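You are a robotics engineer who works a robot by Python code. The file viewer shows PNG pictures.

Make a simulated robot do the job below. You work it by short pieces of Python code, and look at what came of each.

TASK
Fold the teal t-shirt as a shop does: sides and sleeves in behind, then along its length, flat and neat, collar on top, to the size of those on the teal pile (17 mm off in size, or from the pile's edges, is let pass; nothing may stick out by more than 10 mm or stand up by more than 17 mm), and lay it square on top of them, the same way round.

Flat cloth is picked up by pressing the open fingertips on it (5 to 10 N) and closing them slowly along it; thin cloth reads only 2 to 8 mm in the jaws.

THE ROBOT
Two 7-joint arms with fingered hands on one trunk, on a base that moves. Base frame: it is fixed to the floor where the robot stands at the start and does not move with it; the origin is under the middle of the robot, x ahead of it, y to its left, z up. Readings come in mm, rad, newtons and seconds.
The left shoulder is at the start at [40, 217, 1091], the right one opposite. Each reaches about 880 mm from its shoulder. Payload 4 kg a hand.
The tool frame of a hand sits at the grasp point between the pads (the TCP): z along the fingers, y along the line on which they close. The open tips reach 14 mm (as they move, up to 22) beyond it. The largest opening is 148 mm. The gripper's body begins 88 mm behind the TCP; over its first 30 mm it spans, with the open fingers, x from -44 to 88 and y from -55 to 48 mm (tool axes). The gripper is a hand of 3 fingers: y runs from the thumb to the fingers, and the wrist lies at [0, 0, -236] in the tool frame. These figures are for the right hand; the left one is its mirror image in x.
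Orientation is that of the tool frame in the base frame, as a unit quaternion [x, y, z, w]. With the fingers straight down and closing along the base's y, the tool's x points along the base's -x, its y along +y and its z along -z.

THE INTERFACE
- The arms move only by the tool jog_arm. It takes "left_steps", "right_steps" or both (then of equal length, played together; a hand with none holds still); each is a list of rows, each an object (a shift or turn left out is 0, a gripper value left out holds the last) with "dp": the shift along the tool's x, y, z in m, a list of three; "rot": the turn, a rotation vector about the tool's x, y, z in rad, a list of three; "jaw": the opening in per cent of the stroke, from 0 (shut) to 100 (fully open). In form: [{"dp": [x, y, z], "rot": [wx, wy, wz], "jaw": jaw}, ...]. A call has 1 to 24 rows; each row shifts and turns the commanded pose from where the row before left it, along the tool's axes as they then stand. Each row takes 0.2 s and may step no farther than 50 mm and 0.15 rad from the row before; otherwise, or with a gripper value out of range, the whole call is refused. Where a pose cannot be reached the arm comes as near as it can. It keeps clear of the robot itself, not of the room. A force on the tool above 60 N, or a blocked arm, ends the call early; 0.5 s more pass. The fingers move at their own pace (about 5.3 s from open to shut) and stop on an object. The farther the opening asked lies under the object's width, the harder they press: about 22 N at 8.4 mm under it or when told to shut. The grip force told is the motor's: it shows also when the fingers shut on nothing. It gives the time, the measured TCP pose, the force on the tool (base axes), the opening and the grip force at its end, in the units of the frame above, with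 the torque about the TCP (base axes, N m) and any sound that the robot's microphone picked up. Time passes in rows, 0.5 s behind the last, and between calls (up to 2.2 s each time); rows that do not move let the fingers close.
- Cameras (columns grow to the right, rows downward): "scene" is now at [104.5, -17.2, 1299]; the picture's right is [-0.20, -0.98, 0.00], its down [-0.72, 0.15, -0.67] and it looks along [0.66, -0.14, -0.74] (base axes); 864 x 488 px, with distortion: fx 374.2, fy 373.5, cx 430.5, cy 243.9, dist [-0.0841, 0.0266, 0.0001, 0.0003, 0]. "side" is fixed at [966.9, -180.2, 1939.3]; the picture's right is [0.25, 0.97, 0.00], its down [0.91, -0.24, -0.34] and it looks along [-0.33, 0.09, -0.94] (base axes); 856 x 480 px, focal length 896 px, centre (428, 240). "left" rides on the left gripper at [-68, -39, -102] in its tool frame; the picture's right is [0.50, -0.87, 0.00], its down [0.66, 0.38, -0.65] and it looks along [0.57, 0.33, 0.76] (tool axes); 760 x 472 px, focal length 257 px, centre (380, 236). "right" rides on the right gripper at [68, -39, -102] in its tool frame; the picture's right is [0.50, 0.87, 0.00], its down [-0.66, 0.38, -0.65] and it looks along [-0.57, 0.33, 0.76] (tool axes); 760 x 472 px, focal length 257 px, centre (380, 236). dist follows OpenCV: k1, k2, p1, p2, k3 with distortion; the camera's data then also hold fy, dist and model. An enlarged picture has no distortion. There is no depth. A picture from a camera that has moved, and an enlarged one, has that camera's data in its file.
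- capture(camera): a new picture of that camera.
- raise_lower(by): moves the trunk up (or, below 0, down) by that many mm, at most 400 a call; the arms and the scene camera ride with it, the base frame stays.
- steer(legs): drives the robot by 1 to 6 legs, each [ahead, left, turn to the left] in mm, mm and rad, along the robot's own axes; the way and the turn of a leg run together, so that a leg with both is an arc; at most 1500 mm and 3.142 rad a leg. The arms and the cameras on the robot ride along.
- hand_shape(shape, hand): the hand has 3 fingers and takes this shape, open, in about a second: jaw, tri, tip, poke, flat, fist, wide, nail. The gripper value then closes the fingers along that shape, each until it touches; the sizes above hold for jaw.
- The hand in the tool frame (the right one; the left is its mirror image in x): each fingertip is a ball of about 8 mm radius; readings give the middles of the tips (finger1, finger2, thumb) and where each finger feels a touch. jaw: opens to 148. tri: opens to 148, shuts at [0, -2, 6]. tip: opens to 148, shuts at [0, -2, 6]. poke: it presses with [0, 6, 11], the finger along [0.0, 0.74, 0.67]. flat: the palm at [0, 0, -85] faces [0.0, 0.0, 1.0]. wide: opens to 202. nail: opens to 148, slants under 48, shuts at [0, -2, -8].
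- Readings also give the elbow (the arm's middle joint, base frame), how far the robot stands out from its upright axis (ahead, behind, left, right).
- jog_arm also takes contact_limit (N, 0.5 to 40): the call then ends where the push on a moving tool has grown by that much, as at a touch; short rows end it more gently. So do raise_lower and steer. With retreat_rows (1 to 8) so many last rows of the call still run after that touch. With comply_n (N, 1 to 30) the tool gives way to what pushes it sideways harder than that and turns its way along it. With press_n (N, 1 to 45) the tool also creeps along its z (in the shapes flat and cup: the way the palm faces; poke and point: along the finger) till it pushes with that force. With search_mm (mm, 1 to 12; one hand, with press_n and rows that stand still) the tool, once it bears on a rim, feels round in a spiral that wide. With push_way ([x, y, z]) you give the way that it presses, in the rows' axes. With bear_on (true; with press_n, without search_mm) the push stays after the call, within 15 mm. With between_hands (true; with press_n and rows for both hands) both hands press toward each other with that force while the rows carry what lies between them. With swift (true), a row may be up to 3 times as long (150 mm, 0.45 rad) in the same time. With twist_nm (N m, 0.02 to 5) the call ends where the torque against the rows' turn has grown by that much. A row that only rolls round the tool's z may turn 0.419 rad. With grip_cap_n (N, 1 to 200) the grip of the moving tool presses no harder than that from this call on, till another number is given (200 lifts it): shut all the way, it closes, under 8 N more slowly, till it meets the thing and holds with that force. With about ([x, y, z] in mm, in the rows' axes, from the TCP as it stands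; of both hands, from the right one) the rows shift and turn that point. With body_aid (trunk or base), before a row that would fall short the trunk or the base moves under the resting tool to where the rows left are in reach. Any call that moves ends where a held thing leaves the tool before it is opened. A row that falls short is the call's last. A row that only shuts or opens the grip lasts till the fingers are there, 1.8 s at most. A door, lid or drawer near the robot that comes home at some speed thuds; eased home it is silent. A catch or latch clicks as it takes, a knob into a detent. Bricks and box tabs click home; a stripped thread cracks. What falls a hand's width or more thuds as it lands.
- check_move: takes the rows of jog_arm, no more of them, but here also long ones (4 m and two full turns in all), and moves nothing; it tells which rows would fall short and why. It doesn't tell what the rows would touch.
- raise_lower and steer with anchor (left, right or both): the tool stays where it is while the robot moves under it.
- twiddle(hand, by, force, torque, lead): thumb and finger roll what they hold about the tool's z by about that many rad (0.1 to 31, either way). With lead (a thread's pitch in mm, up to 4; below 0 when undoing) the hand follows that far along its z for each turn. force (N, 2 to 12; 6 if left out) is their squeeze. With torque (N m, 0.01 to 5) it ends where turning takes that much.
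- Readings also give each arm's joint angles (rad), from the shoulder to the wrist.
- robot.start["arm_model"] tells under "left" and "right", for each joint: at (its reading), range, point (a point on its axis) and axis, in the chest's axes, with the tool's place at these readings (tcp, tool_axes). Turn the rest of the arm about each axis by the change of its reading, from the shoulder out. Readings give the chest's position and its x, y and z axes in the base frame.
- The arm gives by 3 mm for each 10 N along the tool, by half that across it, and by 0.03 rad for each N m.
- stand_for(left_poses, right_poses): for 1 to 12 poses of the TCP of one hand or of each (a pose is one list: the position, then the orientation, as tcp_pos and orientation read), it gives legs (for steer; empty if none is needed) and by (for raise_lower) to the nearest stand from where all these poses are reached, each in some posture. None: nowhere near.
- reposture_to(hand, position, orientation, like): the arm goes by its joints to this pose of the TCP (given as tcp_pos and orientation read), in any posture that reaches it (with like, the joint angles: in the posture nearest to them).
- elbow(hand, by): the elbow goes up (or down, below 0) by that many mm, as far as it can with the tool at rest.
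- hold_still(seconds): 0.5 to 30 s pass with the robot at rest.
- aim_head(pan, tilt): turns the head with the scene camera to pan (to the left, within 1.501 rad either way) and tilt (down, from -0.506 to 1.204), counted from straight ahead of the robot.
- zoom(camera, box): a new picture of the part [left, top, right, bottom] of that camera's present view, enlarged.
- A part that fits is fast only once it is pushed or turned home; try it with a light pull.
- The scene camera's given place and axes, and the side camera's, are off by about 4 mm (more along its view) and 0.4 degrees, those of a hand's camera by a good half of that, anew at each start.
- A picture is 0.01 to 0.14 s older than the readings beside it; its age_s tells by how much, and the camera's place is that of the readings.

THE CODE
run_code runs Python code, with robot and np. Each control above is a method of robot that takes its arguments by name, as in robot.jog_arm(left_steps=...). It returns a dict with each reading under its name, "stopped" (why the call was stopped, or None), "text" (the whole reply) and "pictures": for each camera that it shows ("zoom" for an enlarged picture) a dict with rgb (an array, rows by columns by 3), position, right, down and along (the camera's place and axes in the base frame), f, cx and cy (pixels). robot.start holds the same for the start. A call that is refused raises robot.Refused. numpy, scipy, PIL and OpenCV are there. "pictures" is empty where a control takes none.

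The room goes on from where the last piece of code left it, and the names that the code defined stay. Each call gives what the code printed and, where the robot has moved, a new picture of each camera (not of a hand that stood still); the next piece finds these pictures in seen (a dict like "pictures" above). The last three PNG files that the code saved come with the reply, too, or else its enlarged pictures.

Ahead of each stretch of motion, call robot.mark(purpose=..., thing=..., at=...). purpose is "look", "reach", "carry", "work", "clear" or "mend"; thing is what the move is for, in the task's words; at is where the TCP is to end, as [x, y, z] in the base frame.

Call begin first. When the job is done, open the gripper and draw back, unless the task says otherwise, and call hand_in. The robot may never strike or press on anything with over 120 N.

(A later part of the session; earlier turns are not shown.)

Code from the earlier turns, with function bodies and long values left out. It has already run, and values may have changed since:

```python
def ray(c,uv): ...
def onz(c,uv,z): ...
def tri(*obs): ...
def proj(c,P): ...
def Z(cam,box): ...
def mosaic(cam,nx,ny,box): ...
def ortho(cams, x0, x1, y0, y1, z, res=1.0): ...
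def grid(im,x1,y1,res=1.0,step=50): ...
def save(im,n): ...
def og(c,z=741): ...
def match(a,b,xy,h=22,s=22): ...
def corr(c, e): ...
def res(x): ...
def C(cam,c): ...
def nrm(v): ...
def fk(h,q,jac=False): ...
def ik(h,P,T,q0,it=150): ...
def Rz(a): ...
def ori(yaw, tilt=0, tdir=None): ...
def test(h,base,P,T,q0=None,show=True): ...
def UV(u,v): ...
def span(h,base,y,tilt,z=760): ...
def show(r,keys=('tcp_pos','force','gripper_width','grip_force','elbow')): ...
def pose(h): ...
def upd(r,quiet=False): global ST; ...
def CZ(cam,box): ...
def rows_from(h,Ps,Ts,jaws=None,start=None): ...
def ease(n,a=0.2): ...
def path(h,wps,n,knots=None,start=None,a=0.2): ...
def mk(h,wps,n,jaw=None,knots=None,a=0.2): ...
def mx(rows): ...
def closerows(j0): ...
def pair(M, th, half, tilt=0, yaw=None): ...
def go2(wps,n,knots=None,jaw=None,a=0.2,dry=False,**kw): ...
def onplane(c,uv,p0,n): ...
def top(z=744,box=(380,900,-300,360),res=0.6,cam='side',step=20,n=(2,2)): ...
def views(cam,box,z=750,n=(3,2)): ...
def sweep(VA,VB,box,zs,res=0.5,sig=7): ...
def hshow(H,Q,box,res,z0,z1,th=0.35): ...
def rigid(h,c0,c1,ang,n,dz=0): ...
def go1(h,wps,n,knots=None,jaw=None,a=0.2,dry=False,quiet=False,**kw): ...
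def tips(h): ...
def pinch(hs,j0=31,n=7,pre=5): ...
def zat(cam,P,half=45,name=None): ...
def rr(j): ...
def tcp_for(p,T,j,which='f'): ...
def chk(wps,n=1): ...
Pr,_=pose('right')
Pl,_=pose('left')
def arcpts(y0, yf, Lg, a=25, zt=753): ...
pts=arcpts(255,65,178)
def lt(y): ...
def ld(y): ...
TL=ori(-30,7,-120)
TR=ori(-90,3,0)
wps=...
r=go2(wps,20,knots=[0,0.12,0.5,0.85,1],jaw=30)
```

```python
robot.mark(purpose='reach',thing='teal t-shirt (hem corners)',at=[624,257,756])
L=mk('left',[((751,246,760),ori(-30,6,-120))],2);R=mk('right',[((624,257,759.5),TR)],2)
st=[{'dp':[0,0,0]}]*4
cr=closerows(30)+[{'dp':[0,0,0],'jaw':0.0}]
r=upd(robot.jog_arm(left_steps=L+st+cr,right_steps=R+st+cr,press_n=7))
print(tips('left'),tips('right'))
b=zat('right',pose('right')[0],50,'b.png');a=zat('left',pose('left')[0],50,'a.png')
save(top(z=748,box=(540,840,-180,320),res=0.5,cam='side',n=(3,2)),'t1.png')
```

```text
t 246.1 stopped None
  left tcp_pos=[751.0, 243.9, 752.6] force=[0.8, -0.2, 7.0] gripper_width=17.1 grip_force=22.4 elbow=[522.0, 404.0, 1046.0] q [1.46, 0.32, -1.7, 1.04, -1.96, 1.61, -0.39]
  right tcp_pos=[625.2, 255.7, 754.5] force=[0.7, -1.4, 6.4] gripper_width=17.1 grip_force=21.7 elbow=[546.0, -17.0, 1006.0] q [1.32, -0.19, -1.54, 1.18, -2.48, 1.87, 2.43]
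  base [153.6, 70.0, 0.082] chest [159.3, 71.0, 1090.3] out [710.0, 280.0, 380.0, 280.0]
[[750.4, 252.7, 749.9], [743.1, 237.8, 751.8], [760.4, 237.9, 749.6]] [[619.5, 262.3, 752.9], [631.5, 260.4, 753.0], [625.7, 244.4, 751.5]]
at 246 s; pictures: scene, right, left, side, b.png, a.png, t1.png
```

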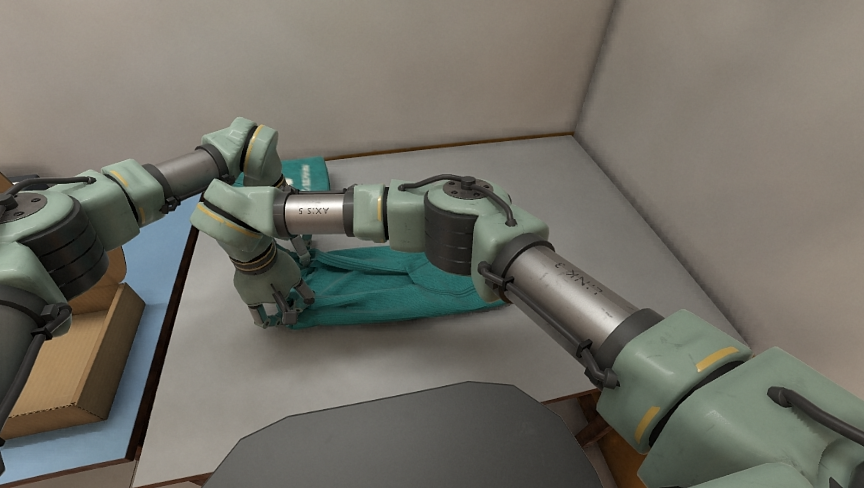

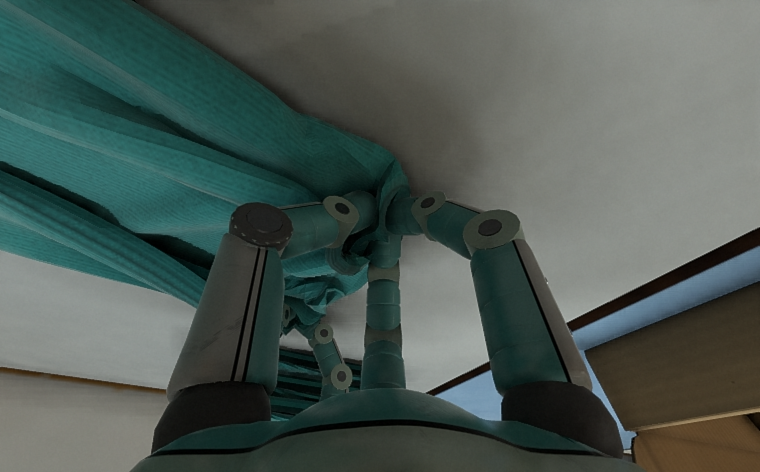

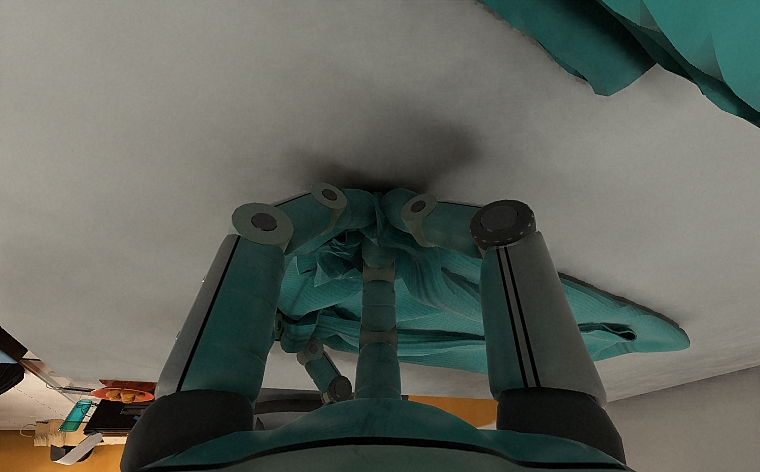

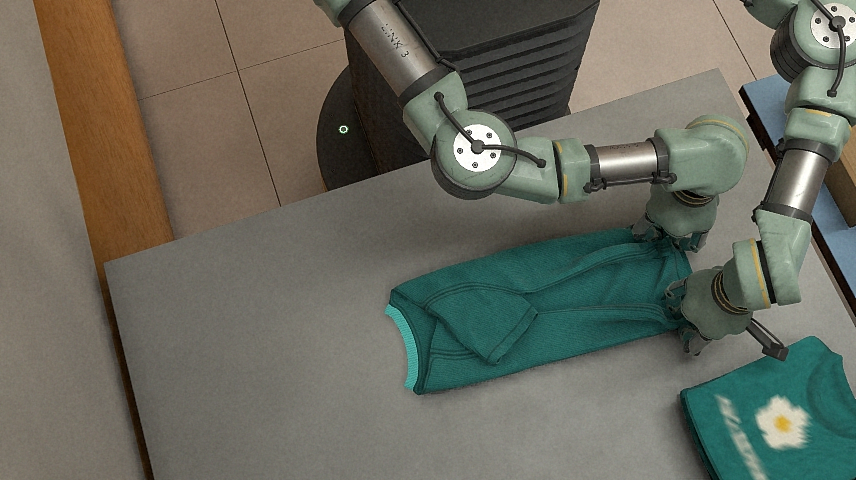

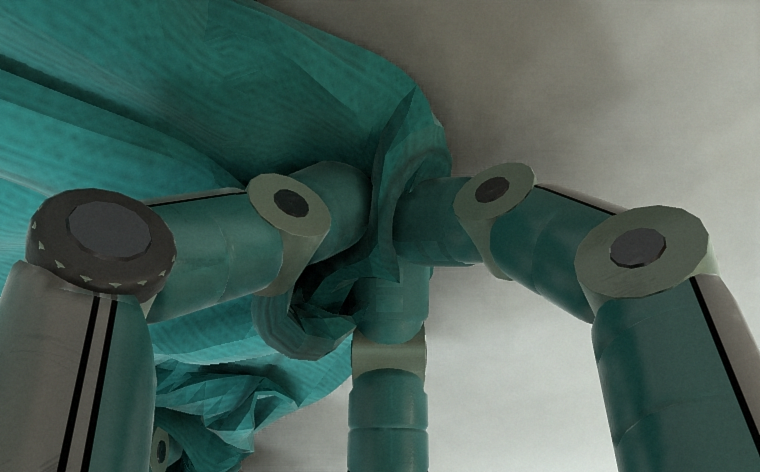

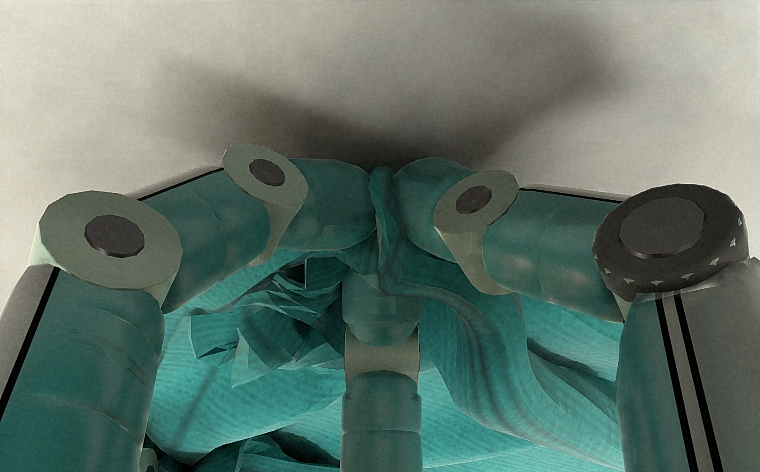

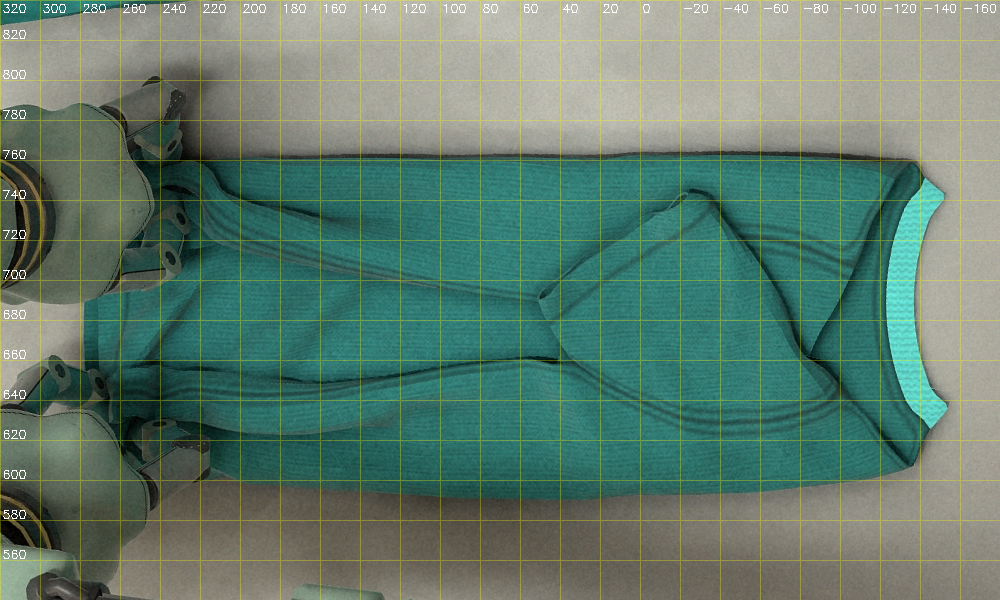

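```python
robot.mark(purpose='work',thing='teal t-shirt (fold along its length)',at=[625,20,912])
pts=arcpts(250,62,170);print(np.round(pts).tolist())
def foldpose(y,z):
    k=np.interp(y,[-100,250],[-1,1])
    return (((751,y-6*k,z),ori(-30,np.interp(y,[-100,-40,60,250],[21,15,8,6]),np.interp(y,[-100,60,250],[-50,-80,-120]))),
            ((624,y+6*k,z),ori(-90,np.interp(y,[-100,250],[8,3]),np.interp(y,[-100,250],[60,0]))))
wps=[foldpose(*p) for p in pts[:5]]+[foldpose(25,912)]
r=go2(wps,20)
if r:
    c=zat('scene',(680,60,830),150,'c.png');a=zat('side',(680,0,800),160,'a.png')
```

```text
[[236.0, 784.0], [202.0, 831.0], [162.0, 880.0], [140.0, 906.0], [62.0, 918.0], [-20.0, 896.0], [-41.0, 871.0], [-71.0, 833.0], [-97.0, 795.0]]
t 251.5 stopped None
  left tcp_pos=[752.1, 25.8, 907.1] force=[0.1, -0.1, 0.4] gripper_width=15.2 grip_force=9.9 elbow=[541.0, 268.0, 1132.0] q [1.69, -0.06, -1.62, 0.94, -1.91, 1.71, -0.13]
  right tcp_pos=[624.7, 23.5, 907.5] force=[-0.8, 0.5, -0.5] gripper_width=17.1 grip_force=22.2 elbow=[558.0, -265.0, 1093.0] q [1.56, 0.5, -1.37, 1.94, -2.29, 2.06, 2.39]
  base [153.6, 70.0, 0.082] chest [160.8, 69.5, 1090.3] out [690.0, 280.0, 280.0, 430.0]
at 251 s; pictures: scene, right, left, side, c.png, a.png
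```

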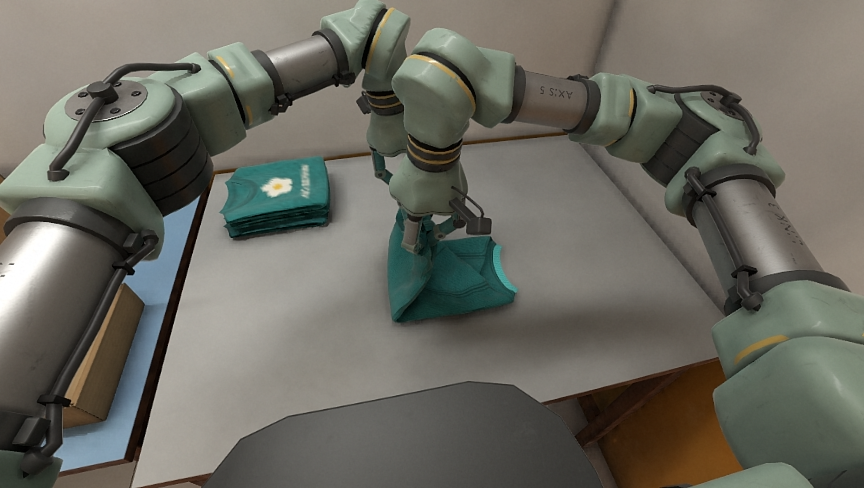

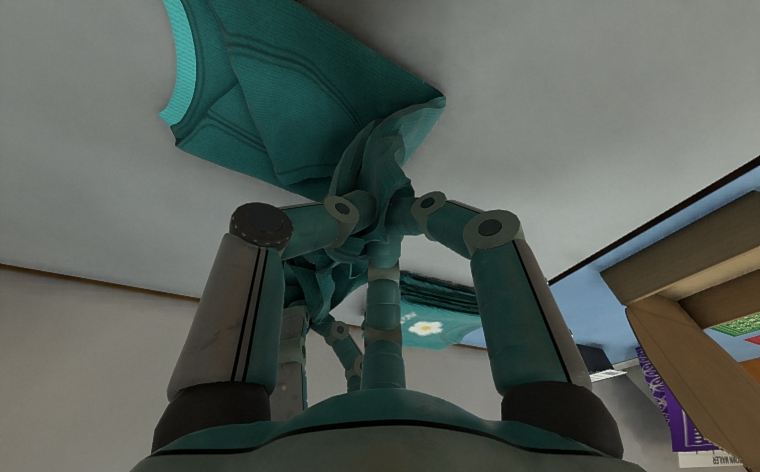

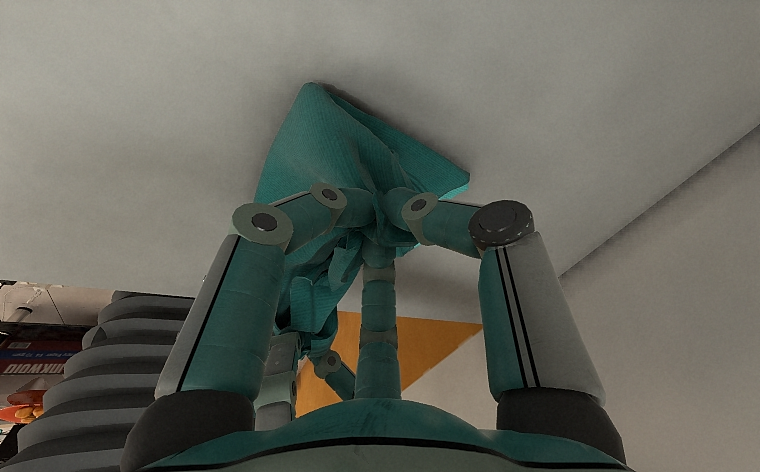

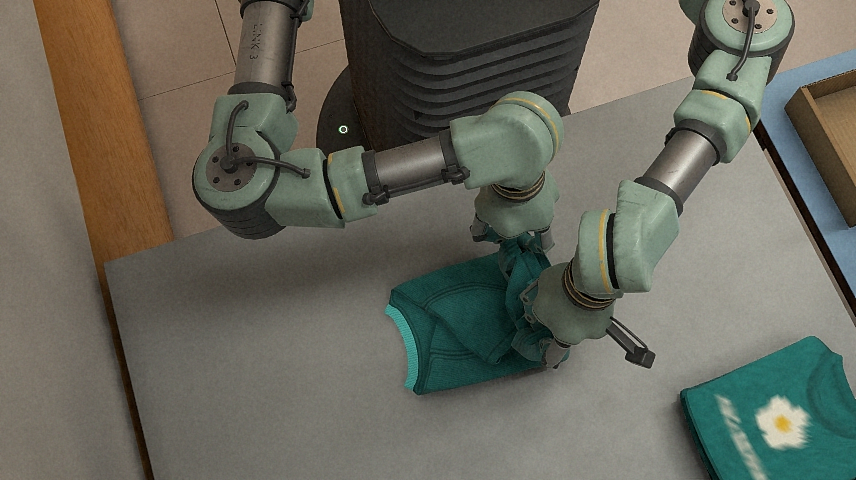

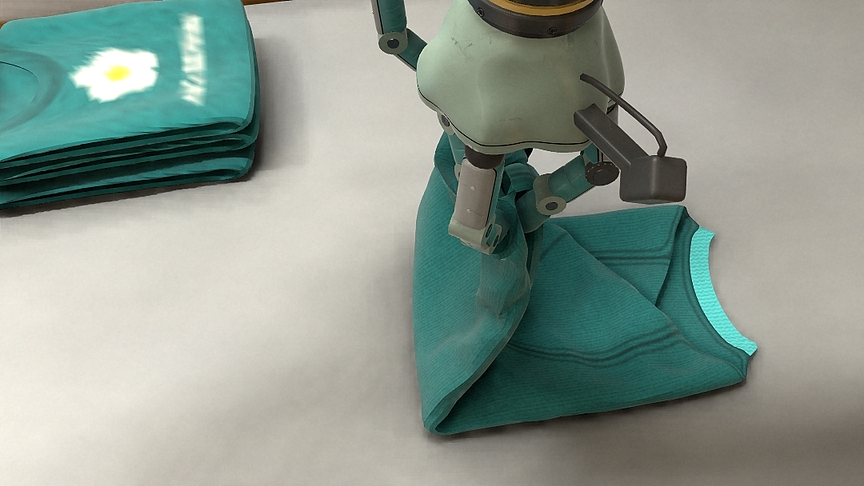

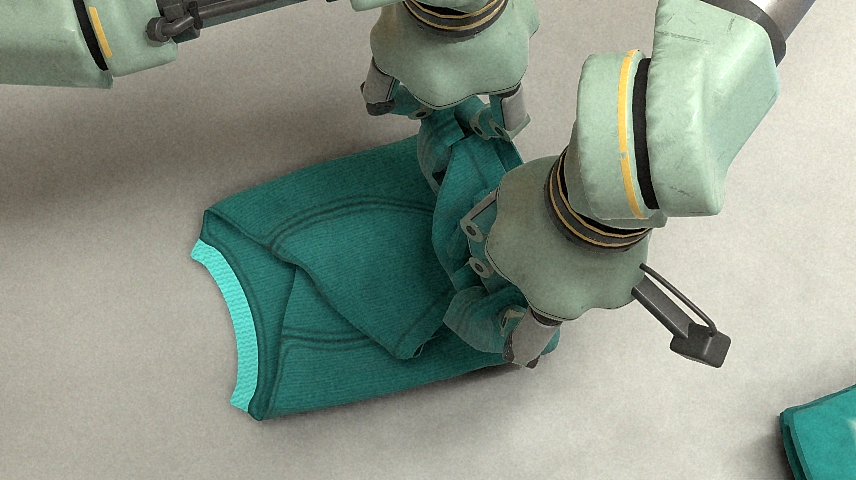

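```python
robot.mark(purpose='work',thing='teal t-shirt (fold along its length)',at=[624,-106,784])
wps=[foldpose(*p) for p in [(-20,892),(-42,868),(-71,833),(-93,800),(-101,785)]]
r=go2(wps,14,jaw=0)
if r:
    save(top(z=755,box=(540,840,-200,120),res=0.35,cam='side',n=(2,2)),'t1.png')
    c=zat('scene',(680,-30,770),120,'c.png');b=zat('right',(650,-100,765),70,'b.png')
```

```text
t 254.8 stopped None
  left tcp_pos=[750.6, -94.3, 784.9] force=[0.1, -0.6, 1.4] gripper_width=14.9 grip_force=10.1 elbow=[528.0, 196.0, 1037.0] q [1.42, -0.26, -1.6, 0.87, -2.14, 1.32, 0.18]
  right tcp_pos=[624.9, -107.1, 785.4] force=[0.4, 0.6, -0.6] gripper_width=17.1 grip_force=22.1 elbow=[479.0, -383.0, 1018.0] q [1.26, 0.87, -1.39, 2.03, -2.36, 1.78, 2.24]
  base [153.6, 70.0, 0.082] chest [160.3, 68.2, 1090.3] out [660.0, 280.0, 280.0, 550.0]
at 255 s; pictures: scene, right, left, side, t1.png, c.png, b.png
```

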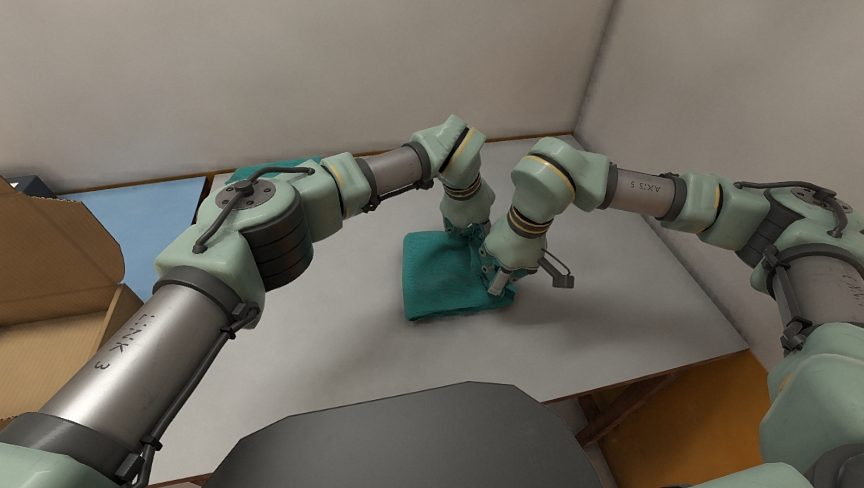

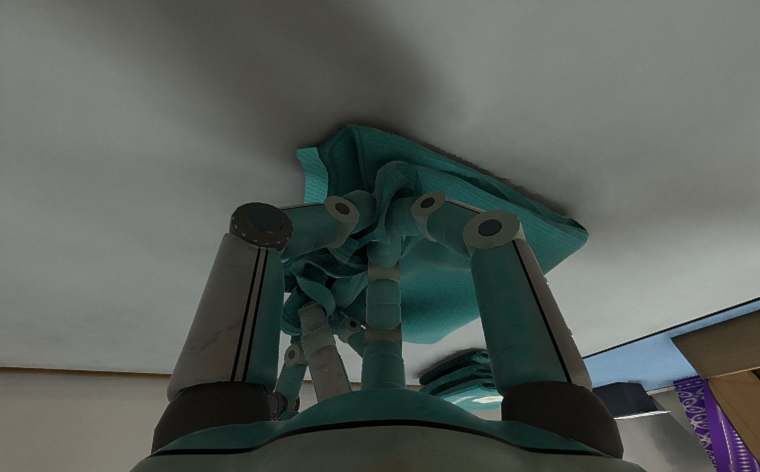

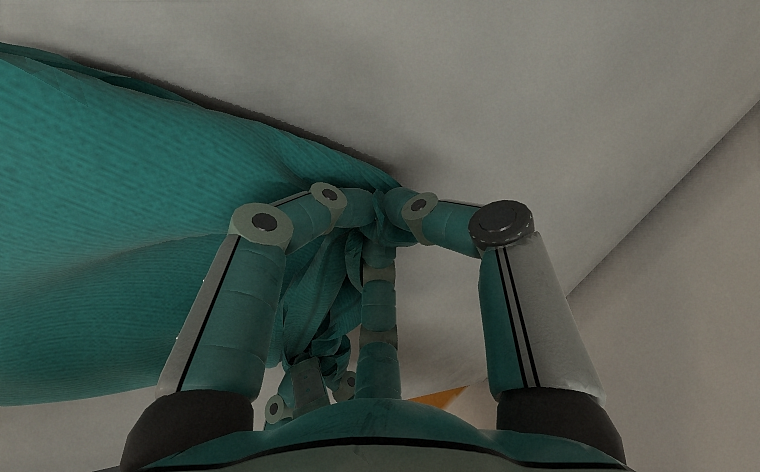

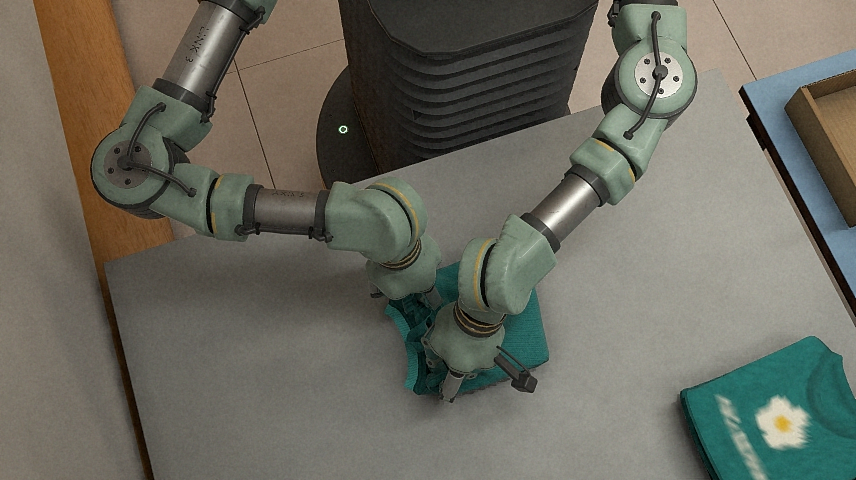

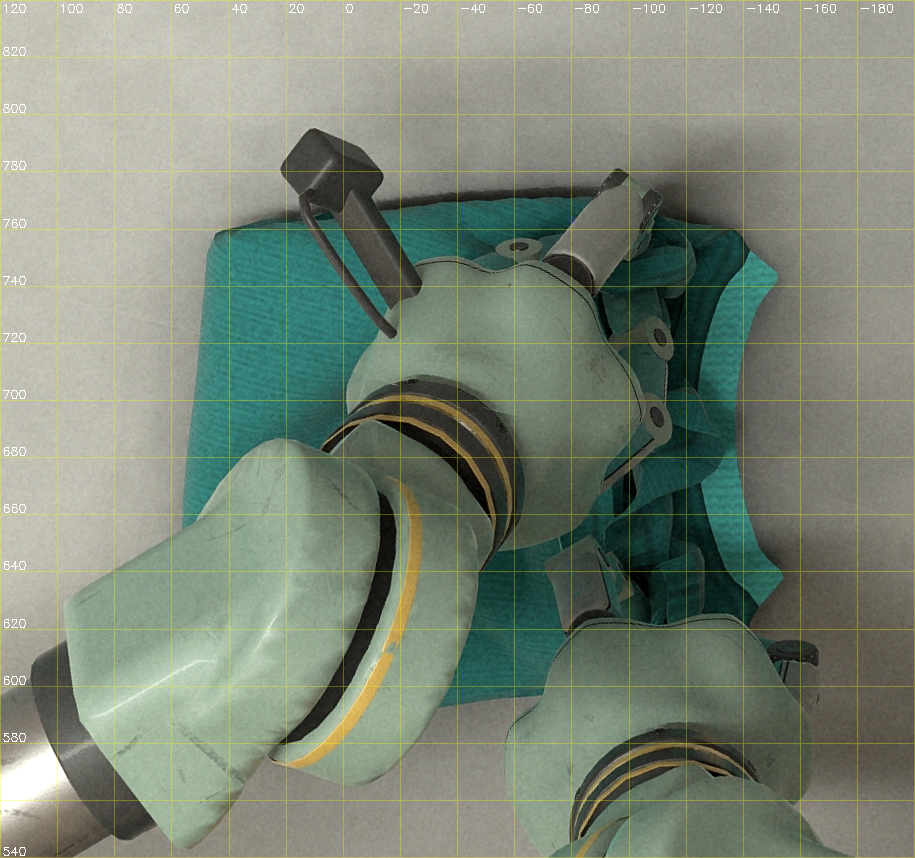

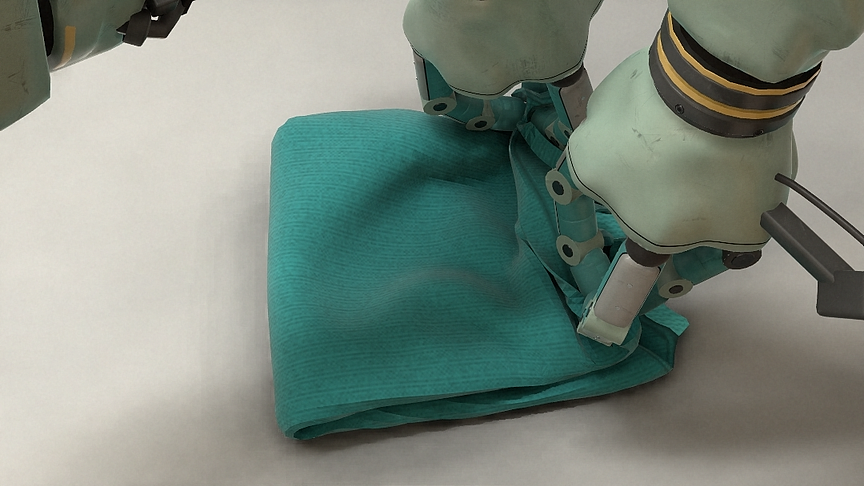

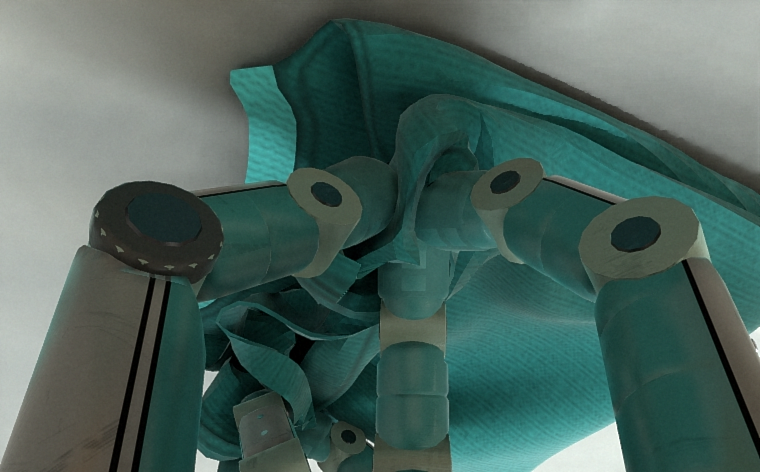

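```python
a=CZ('left',[0,20,380,256]);save(np.clip(a['rgb'].astype(float)*2,0,255).astype(np.uint8),'a.png')
b=CZ('right',[290,100,620,305]);save(np.clip(b['rgb'].astype(float)*2,0,255).astype(np.uint8),'b.png')
save(top(z=752,box=(560,820,-180,100),res=0.35,cam='scene',n=(2,2)),'t2.png')
```

```text
at 255 s; pictures: a.png, b.png, t2.png
```

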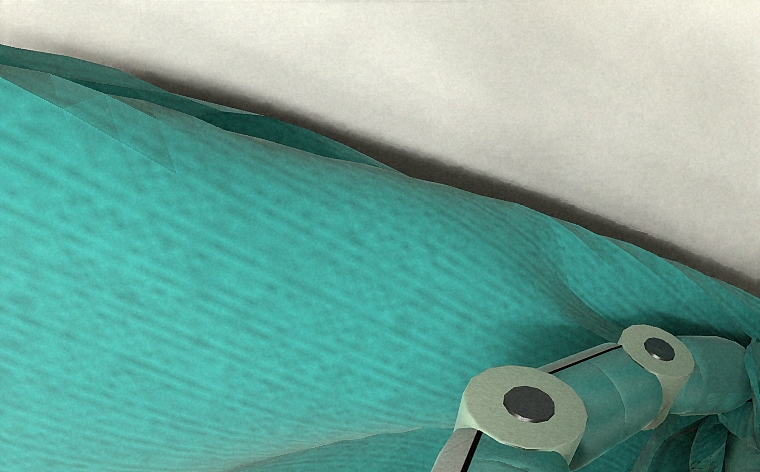

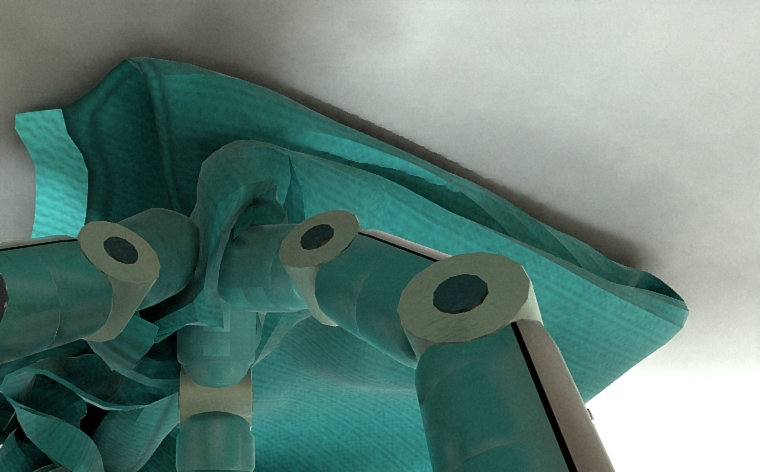

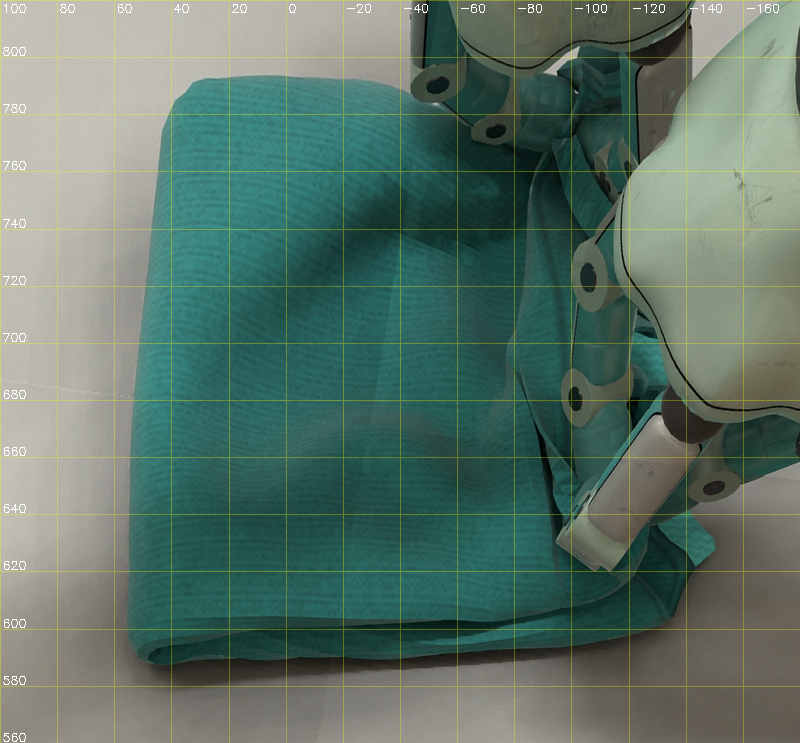

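```python
robot.mark(purpose='mend',thing='teal t-shirt (open the lengthwise fold again)',at=[624,264,768])
wps=[foldpose(*p) for p in [(-71,833),(-42,866),(10,896),(62,903),(130,893),(170,868),(212,826),(243,788),(258,768)]]
r=go2(wps,24,jaw=0)
if r:
    save(top(z=748,box=(540,840,-180,320),res=0.5,cam='side',n=(3,2)),'t1.png')
    a=zat('left',(720,210,755),70,'a.png');b=zat('right',(650,220,755),70,'b.png')
```

```text
t 260.9 stopped None
  left tcp_pos=[751.5, 252.2, 767.5] force=[-0.2, 0.8, 0.4] gripper_width=14.9 grip_force=9.5 elbow=[521.0, 412.0, 1060.0] q [1.5, 0.34, -1.74, 1.06, -1.92, 1.61, -0.38]
  right tcp_pos=[622.5, 264.9, 768.6] force=[0.2, 0.3, -0.6] gripper_width=16.7 grip_force=22.4 elbow=[546.1, -10.0, 1017.0] q [1.36, -0.21, -1.54, 1.17, -2.44, 1.88, 2.43]
  base [153.6, 70.0, 0.082] chest [160.7, 71.8, 1090.3] out [720.0, 280.0, 390.0, 280.0]
at 261 s; pictures: scene, right, left, side, t1.png, a.png, b.png
```

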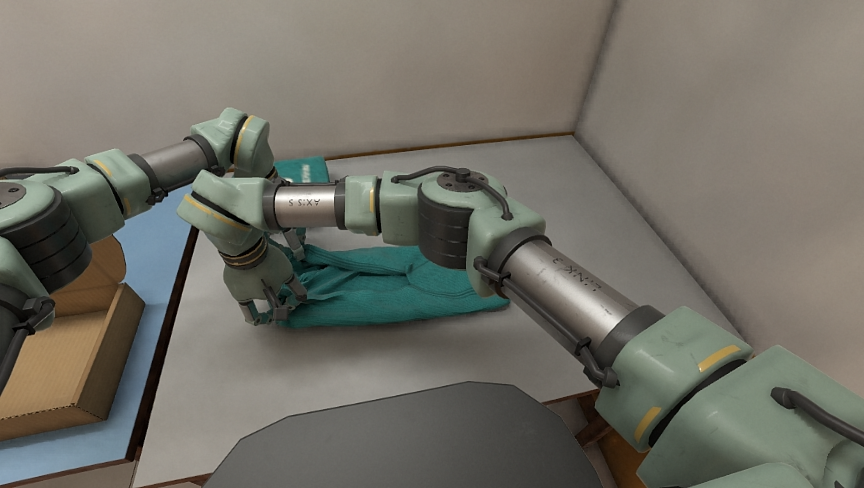

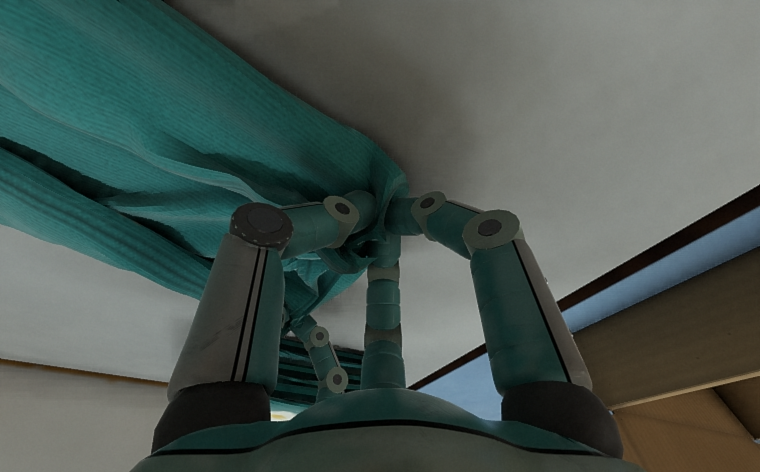

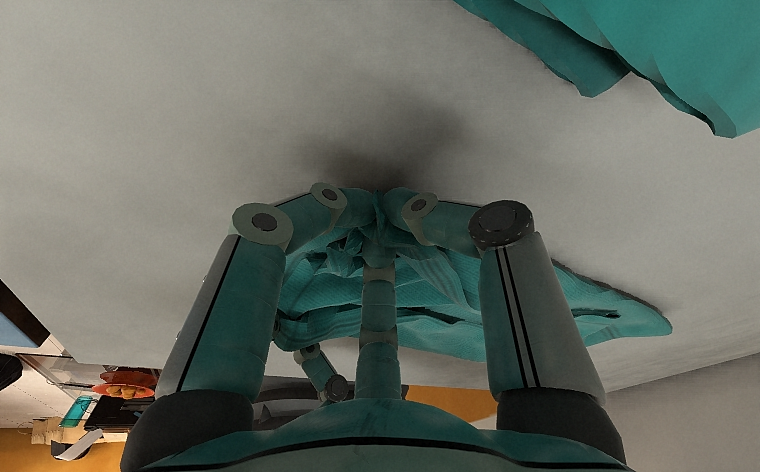

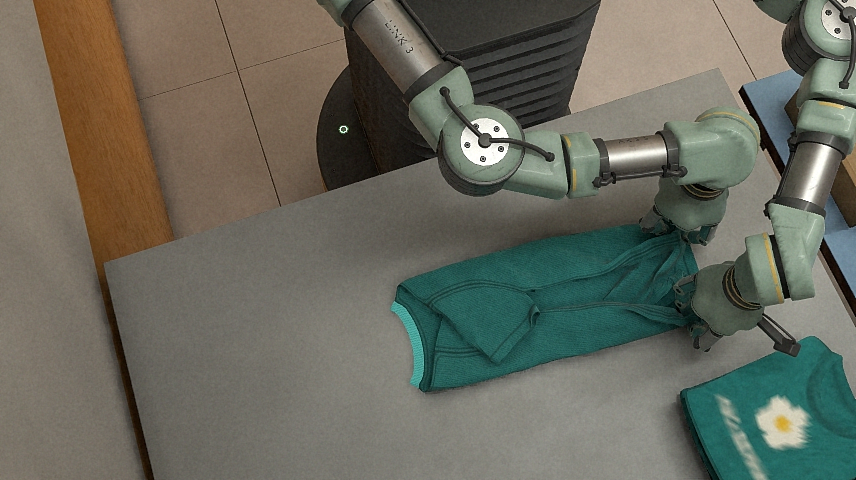

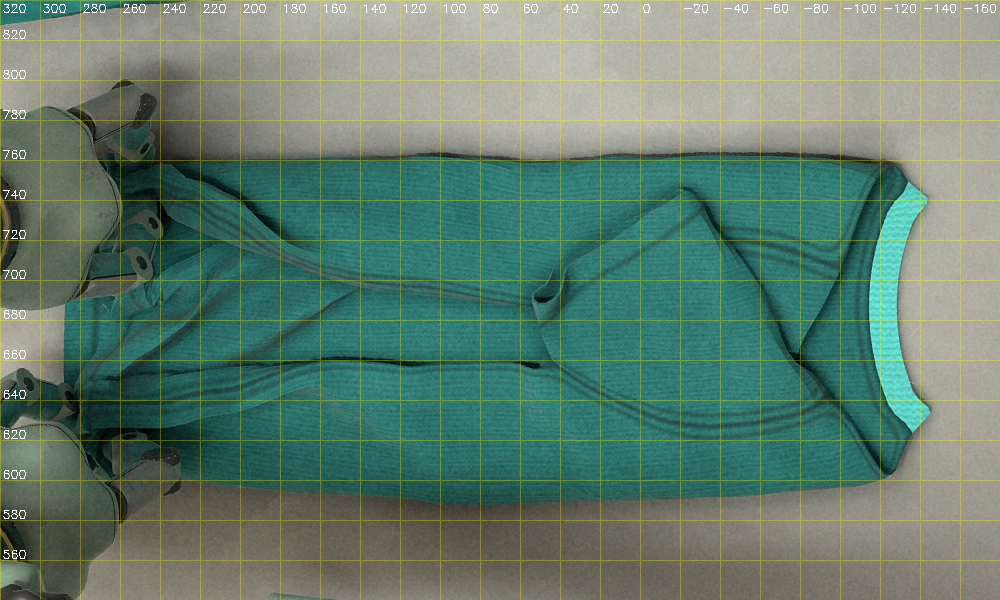

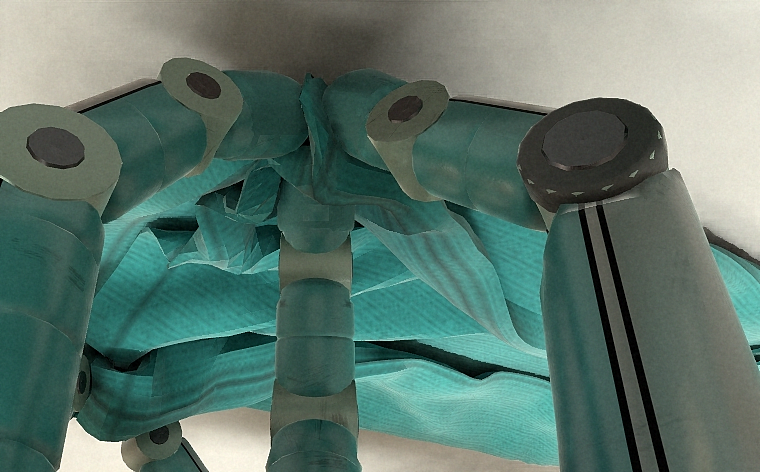

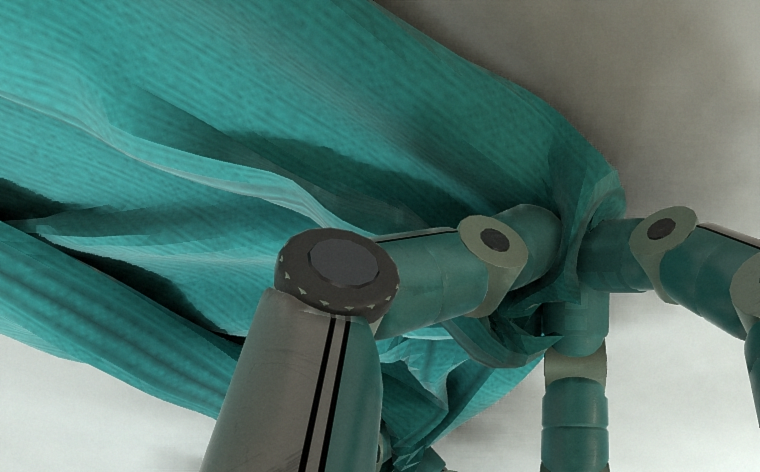

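```python
robot.mark(purpose='mend',thing='teal t-shirt (let the hem corners relax)',at=[615,290,810])
Pl,Tl=pose('left');Pr,Tr=pose('right')
js=[0,0,12,15.5,19,22.5,26,29,30,30,30,30,30]
wl=[(Pl+[2,2,10],Tl),(Pl+[3,4,12],Tl),(Pl+[5,14,20],Tl),(Pl+[6,35,42],Tl)]
wr=[(Pr+[-3,0,10],Tr),(Pr+[-4,1,12],Tr),(Pr+[-6,8,20],Tr),(Pr+[-8,25,42],Tr)]
r=go2(list(zip(wl,wr)),13,knots=[0,0.12,0.55,0.75,1],jaw=js)
save(top(z=748,box=(560,820,60,320),res=0.3,cam='side',n=(2,2)),'t1.png')
a=zat('left',(720,245,755),60,'a.png');c=zat('scene',(690,230,755),80,'c.png')
```

```text
t 265.1 stopped None
  left tcp_pos=[757.8, 287.2, 810.3] force=[0.1, 0.2, 0.4] gripper_width=41.5 grip_force=0.1 elbow=[516.0, 430.0, 1088.0] q [1.58, 0.4, -1.75, 1.05, -1.88, 1.69, -0.48]
  right tcp_pos=[614.9, 289.8, 810.9] force=[0.0, -0.2, -1.5] gripper_width=41.5 grip_force=0.1 elbow=[541.0, 13.0, 1047.0] q [1.44, -0.28, -1.51, 1.12, -2.4, 1.93, 2.41]
  base [153.6, 70.0, 0.082] chest [160.7, 72.2, 1090.3] out [720.0, 280.0, 410.0, 280.0]
at 265 s; pictures: scene, right, left, side, t1.png, a.png, c.png
```

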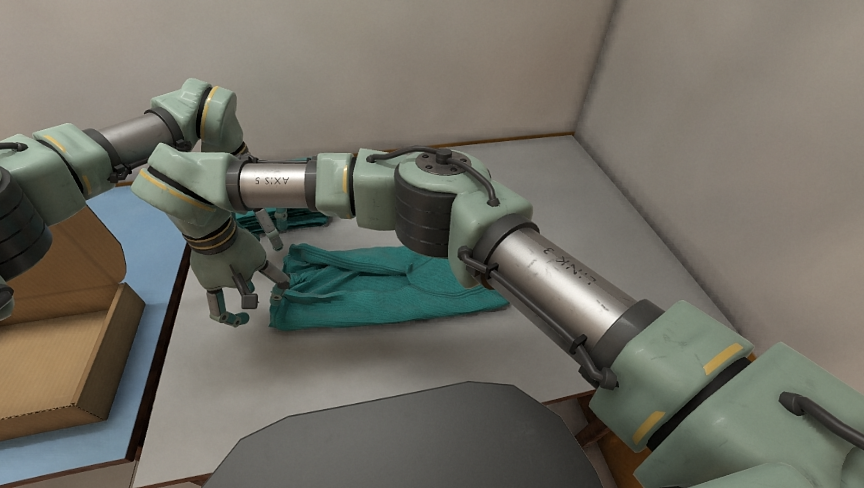

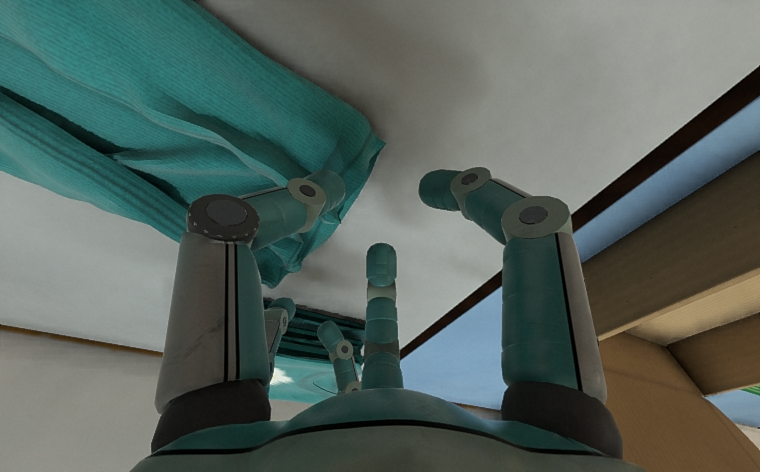

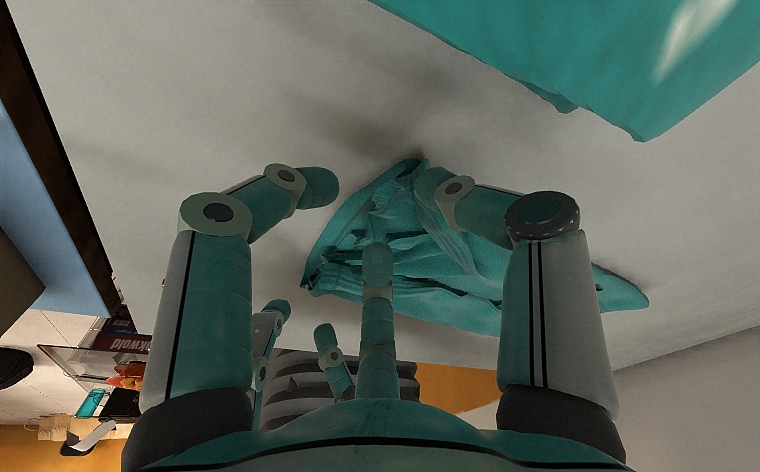

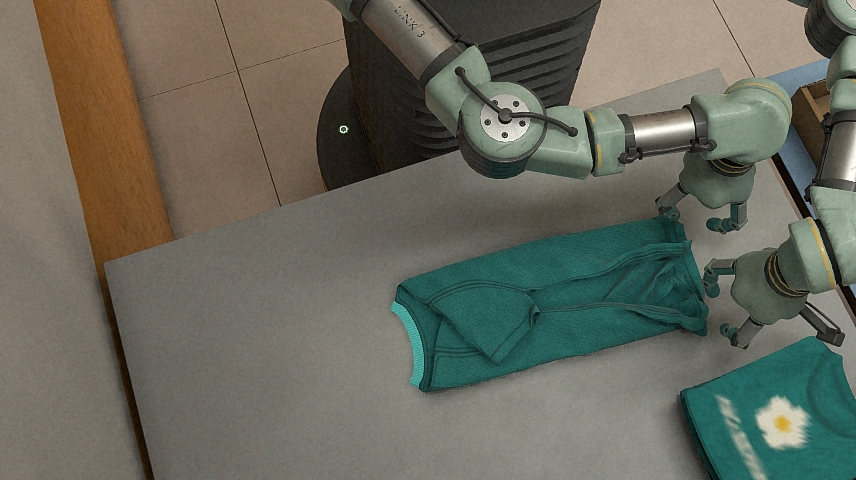

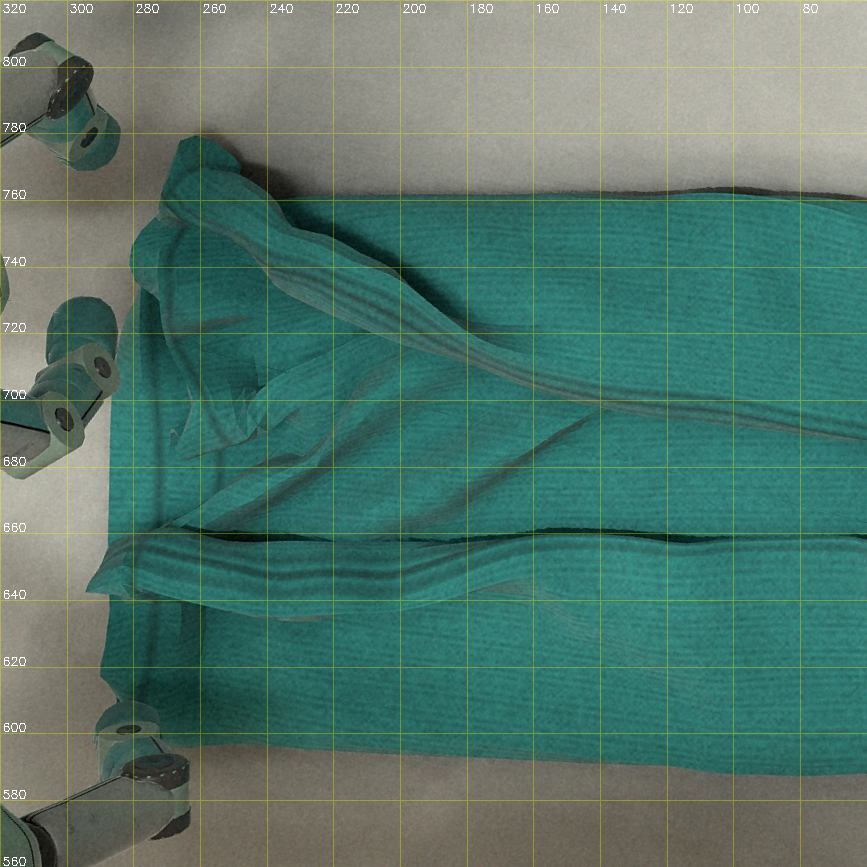

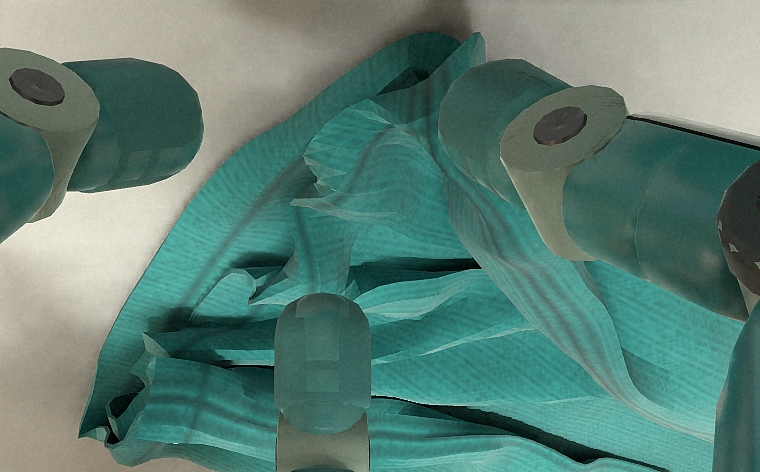

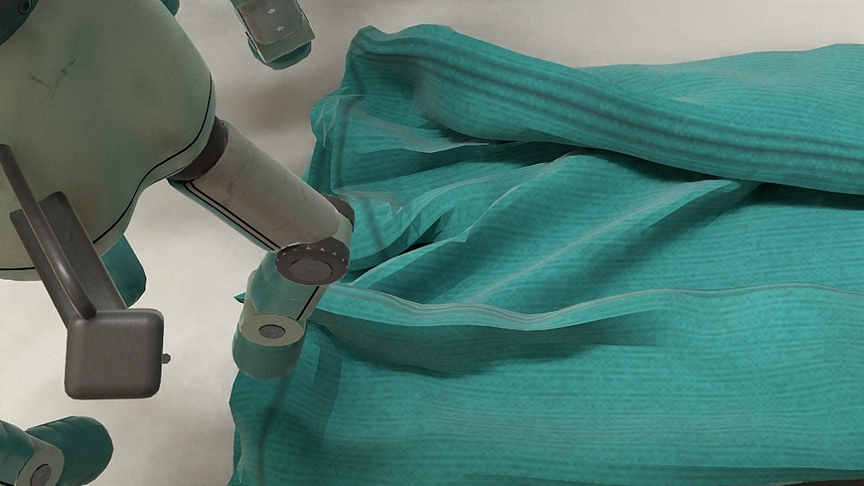

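```python
box=(580,800,120,300)
VA=views('side',box,755,(2,2));VB=views('scene',box,755,(2,2))
H,Q=sweep(VA,VB,box,np.arange(740,785,1.0),res=0.3,sig=9)
save(hshow(H,Q,box,0.3,740,780),'h.png')
a=zat('side',(740,255,760),42,'a.png');c=zat('scene',(740,255,760),42,'c.png')
```

```text
at 265 s; pictures: h.png, a.png, c.png
```

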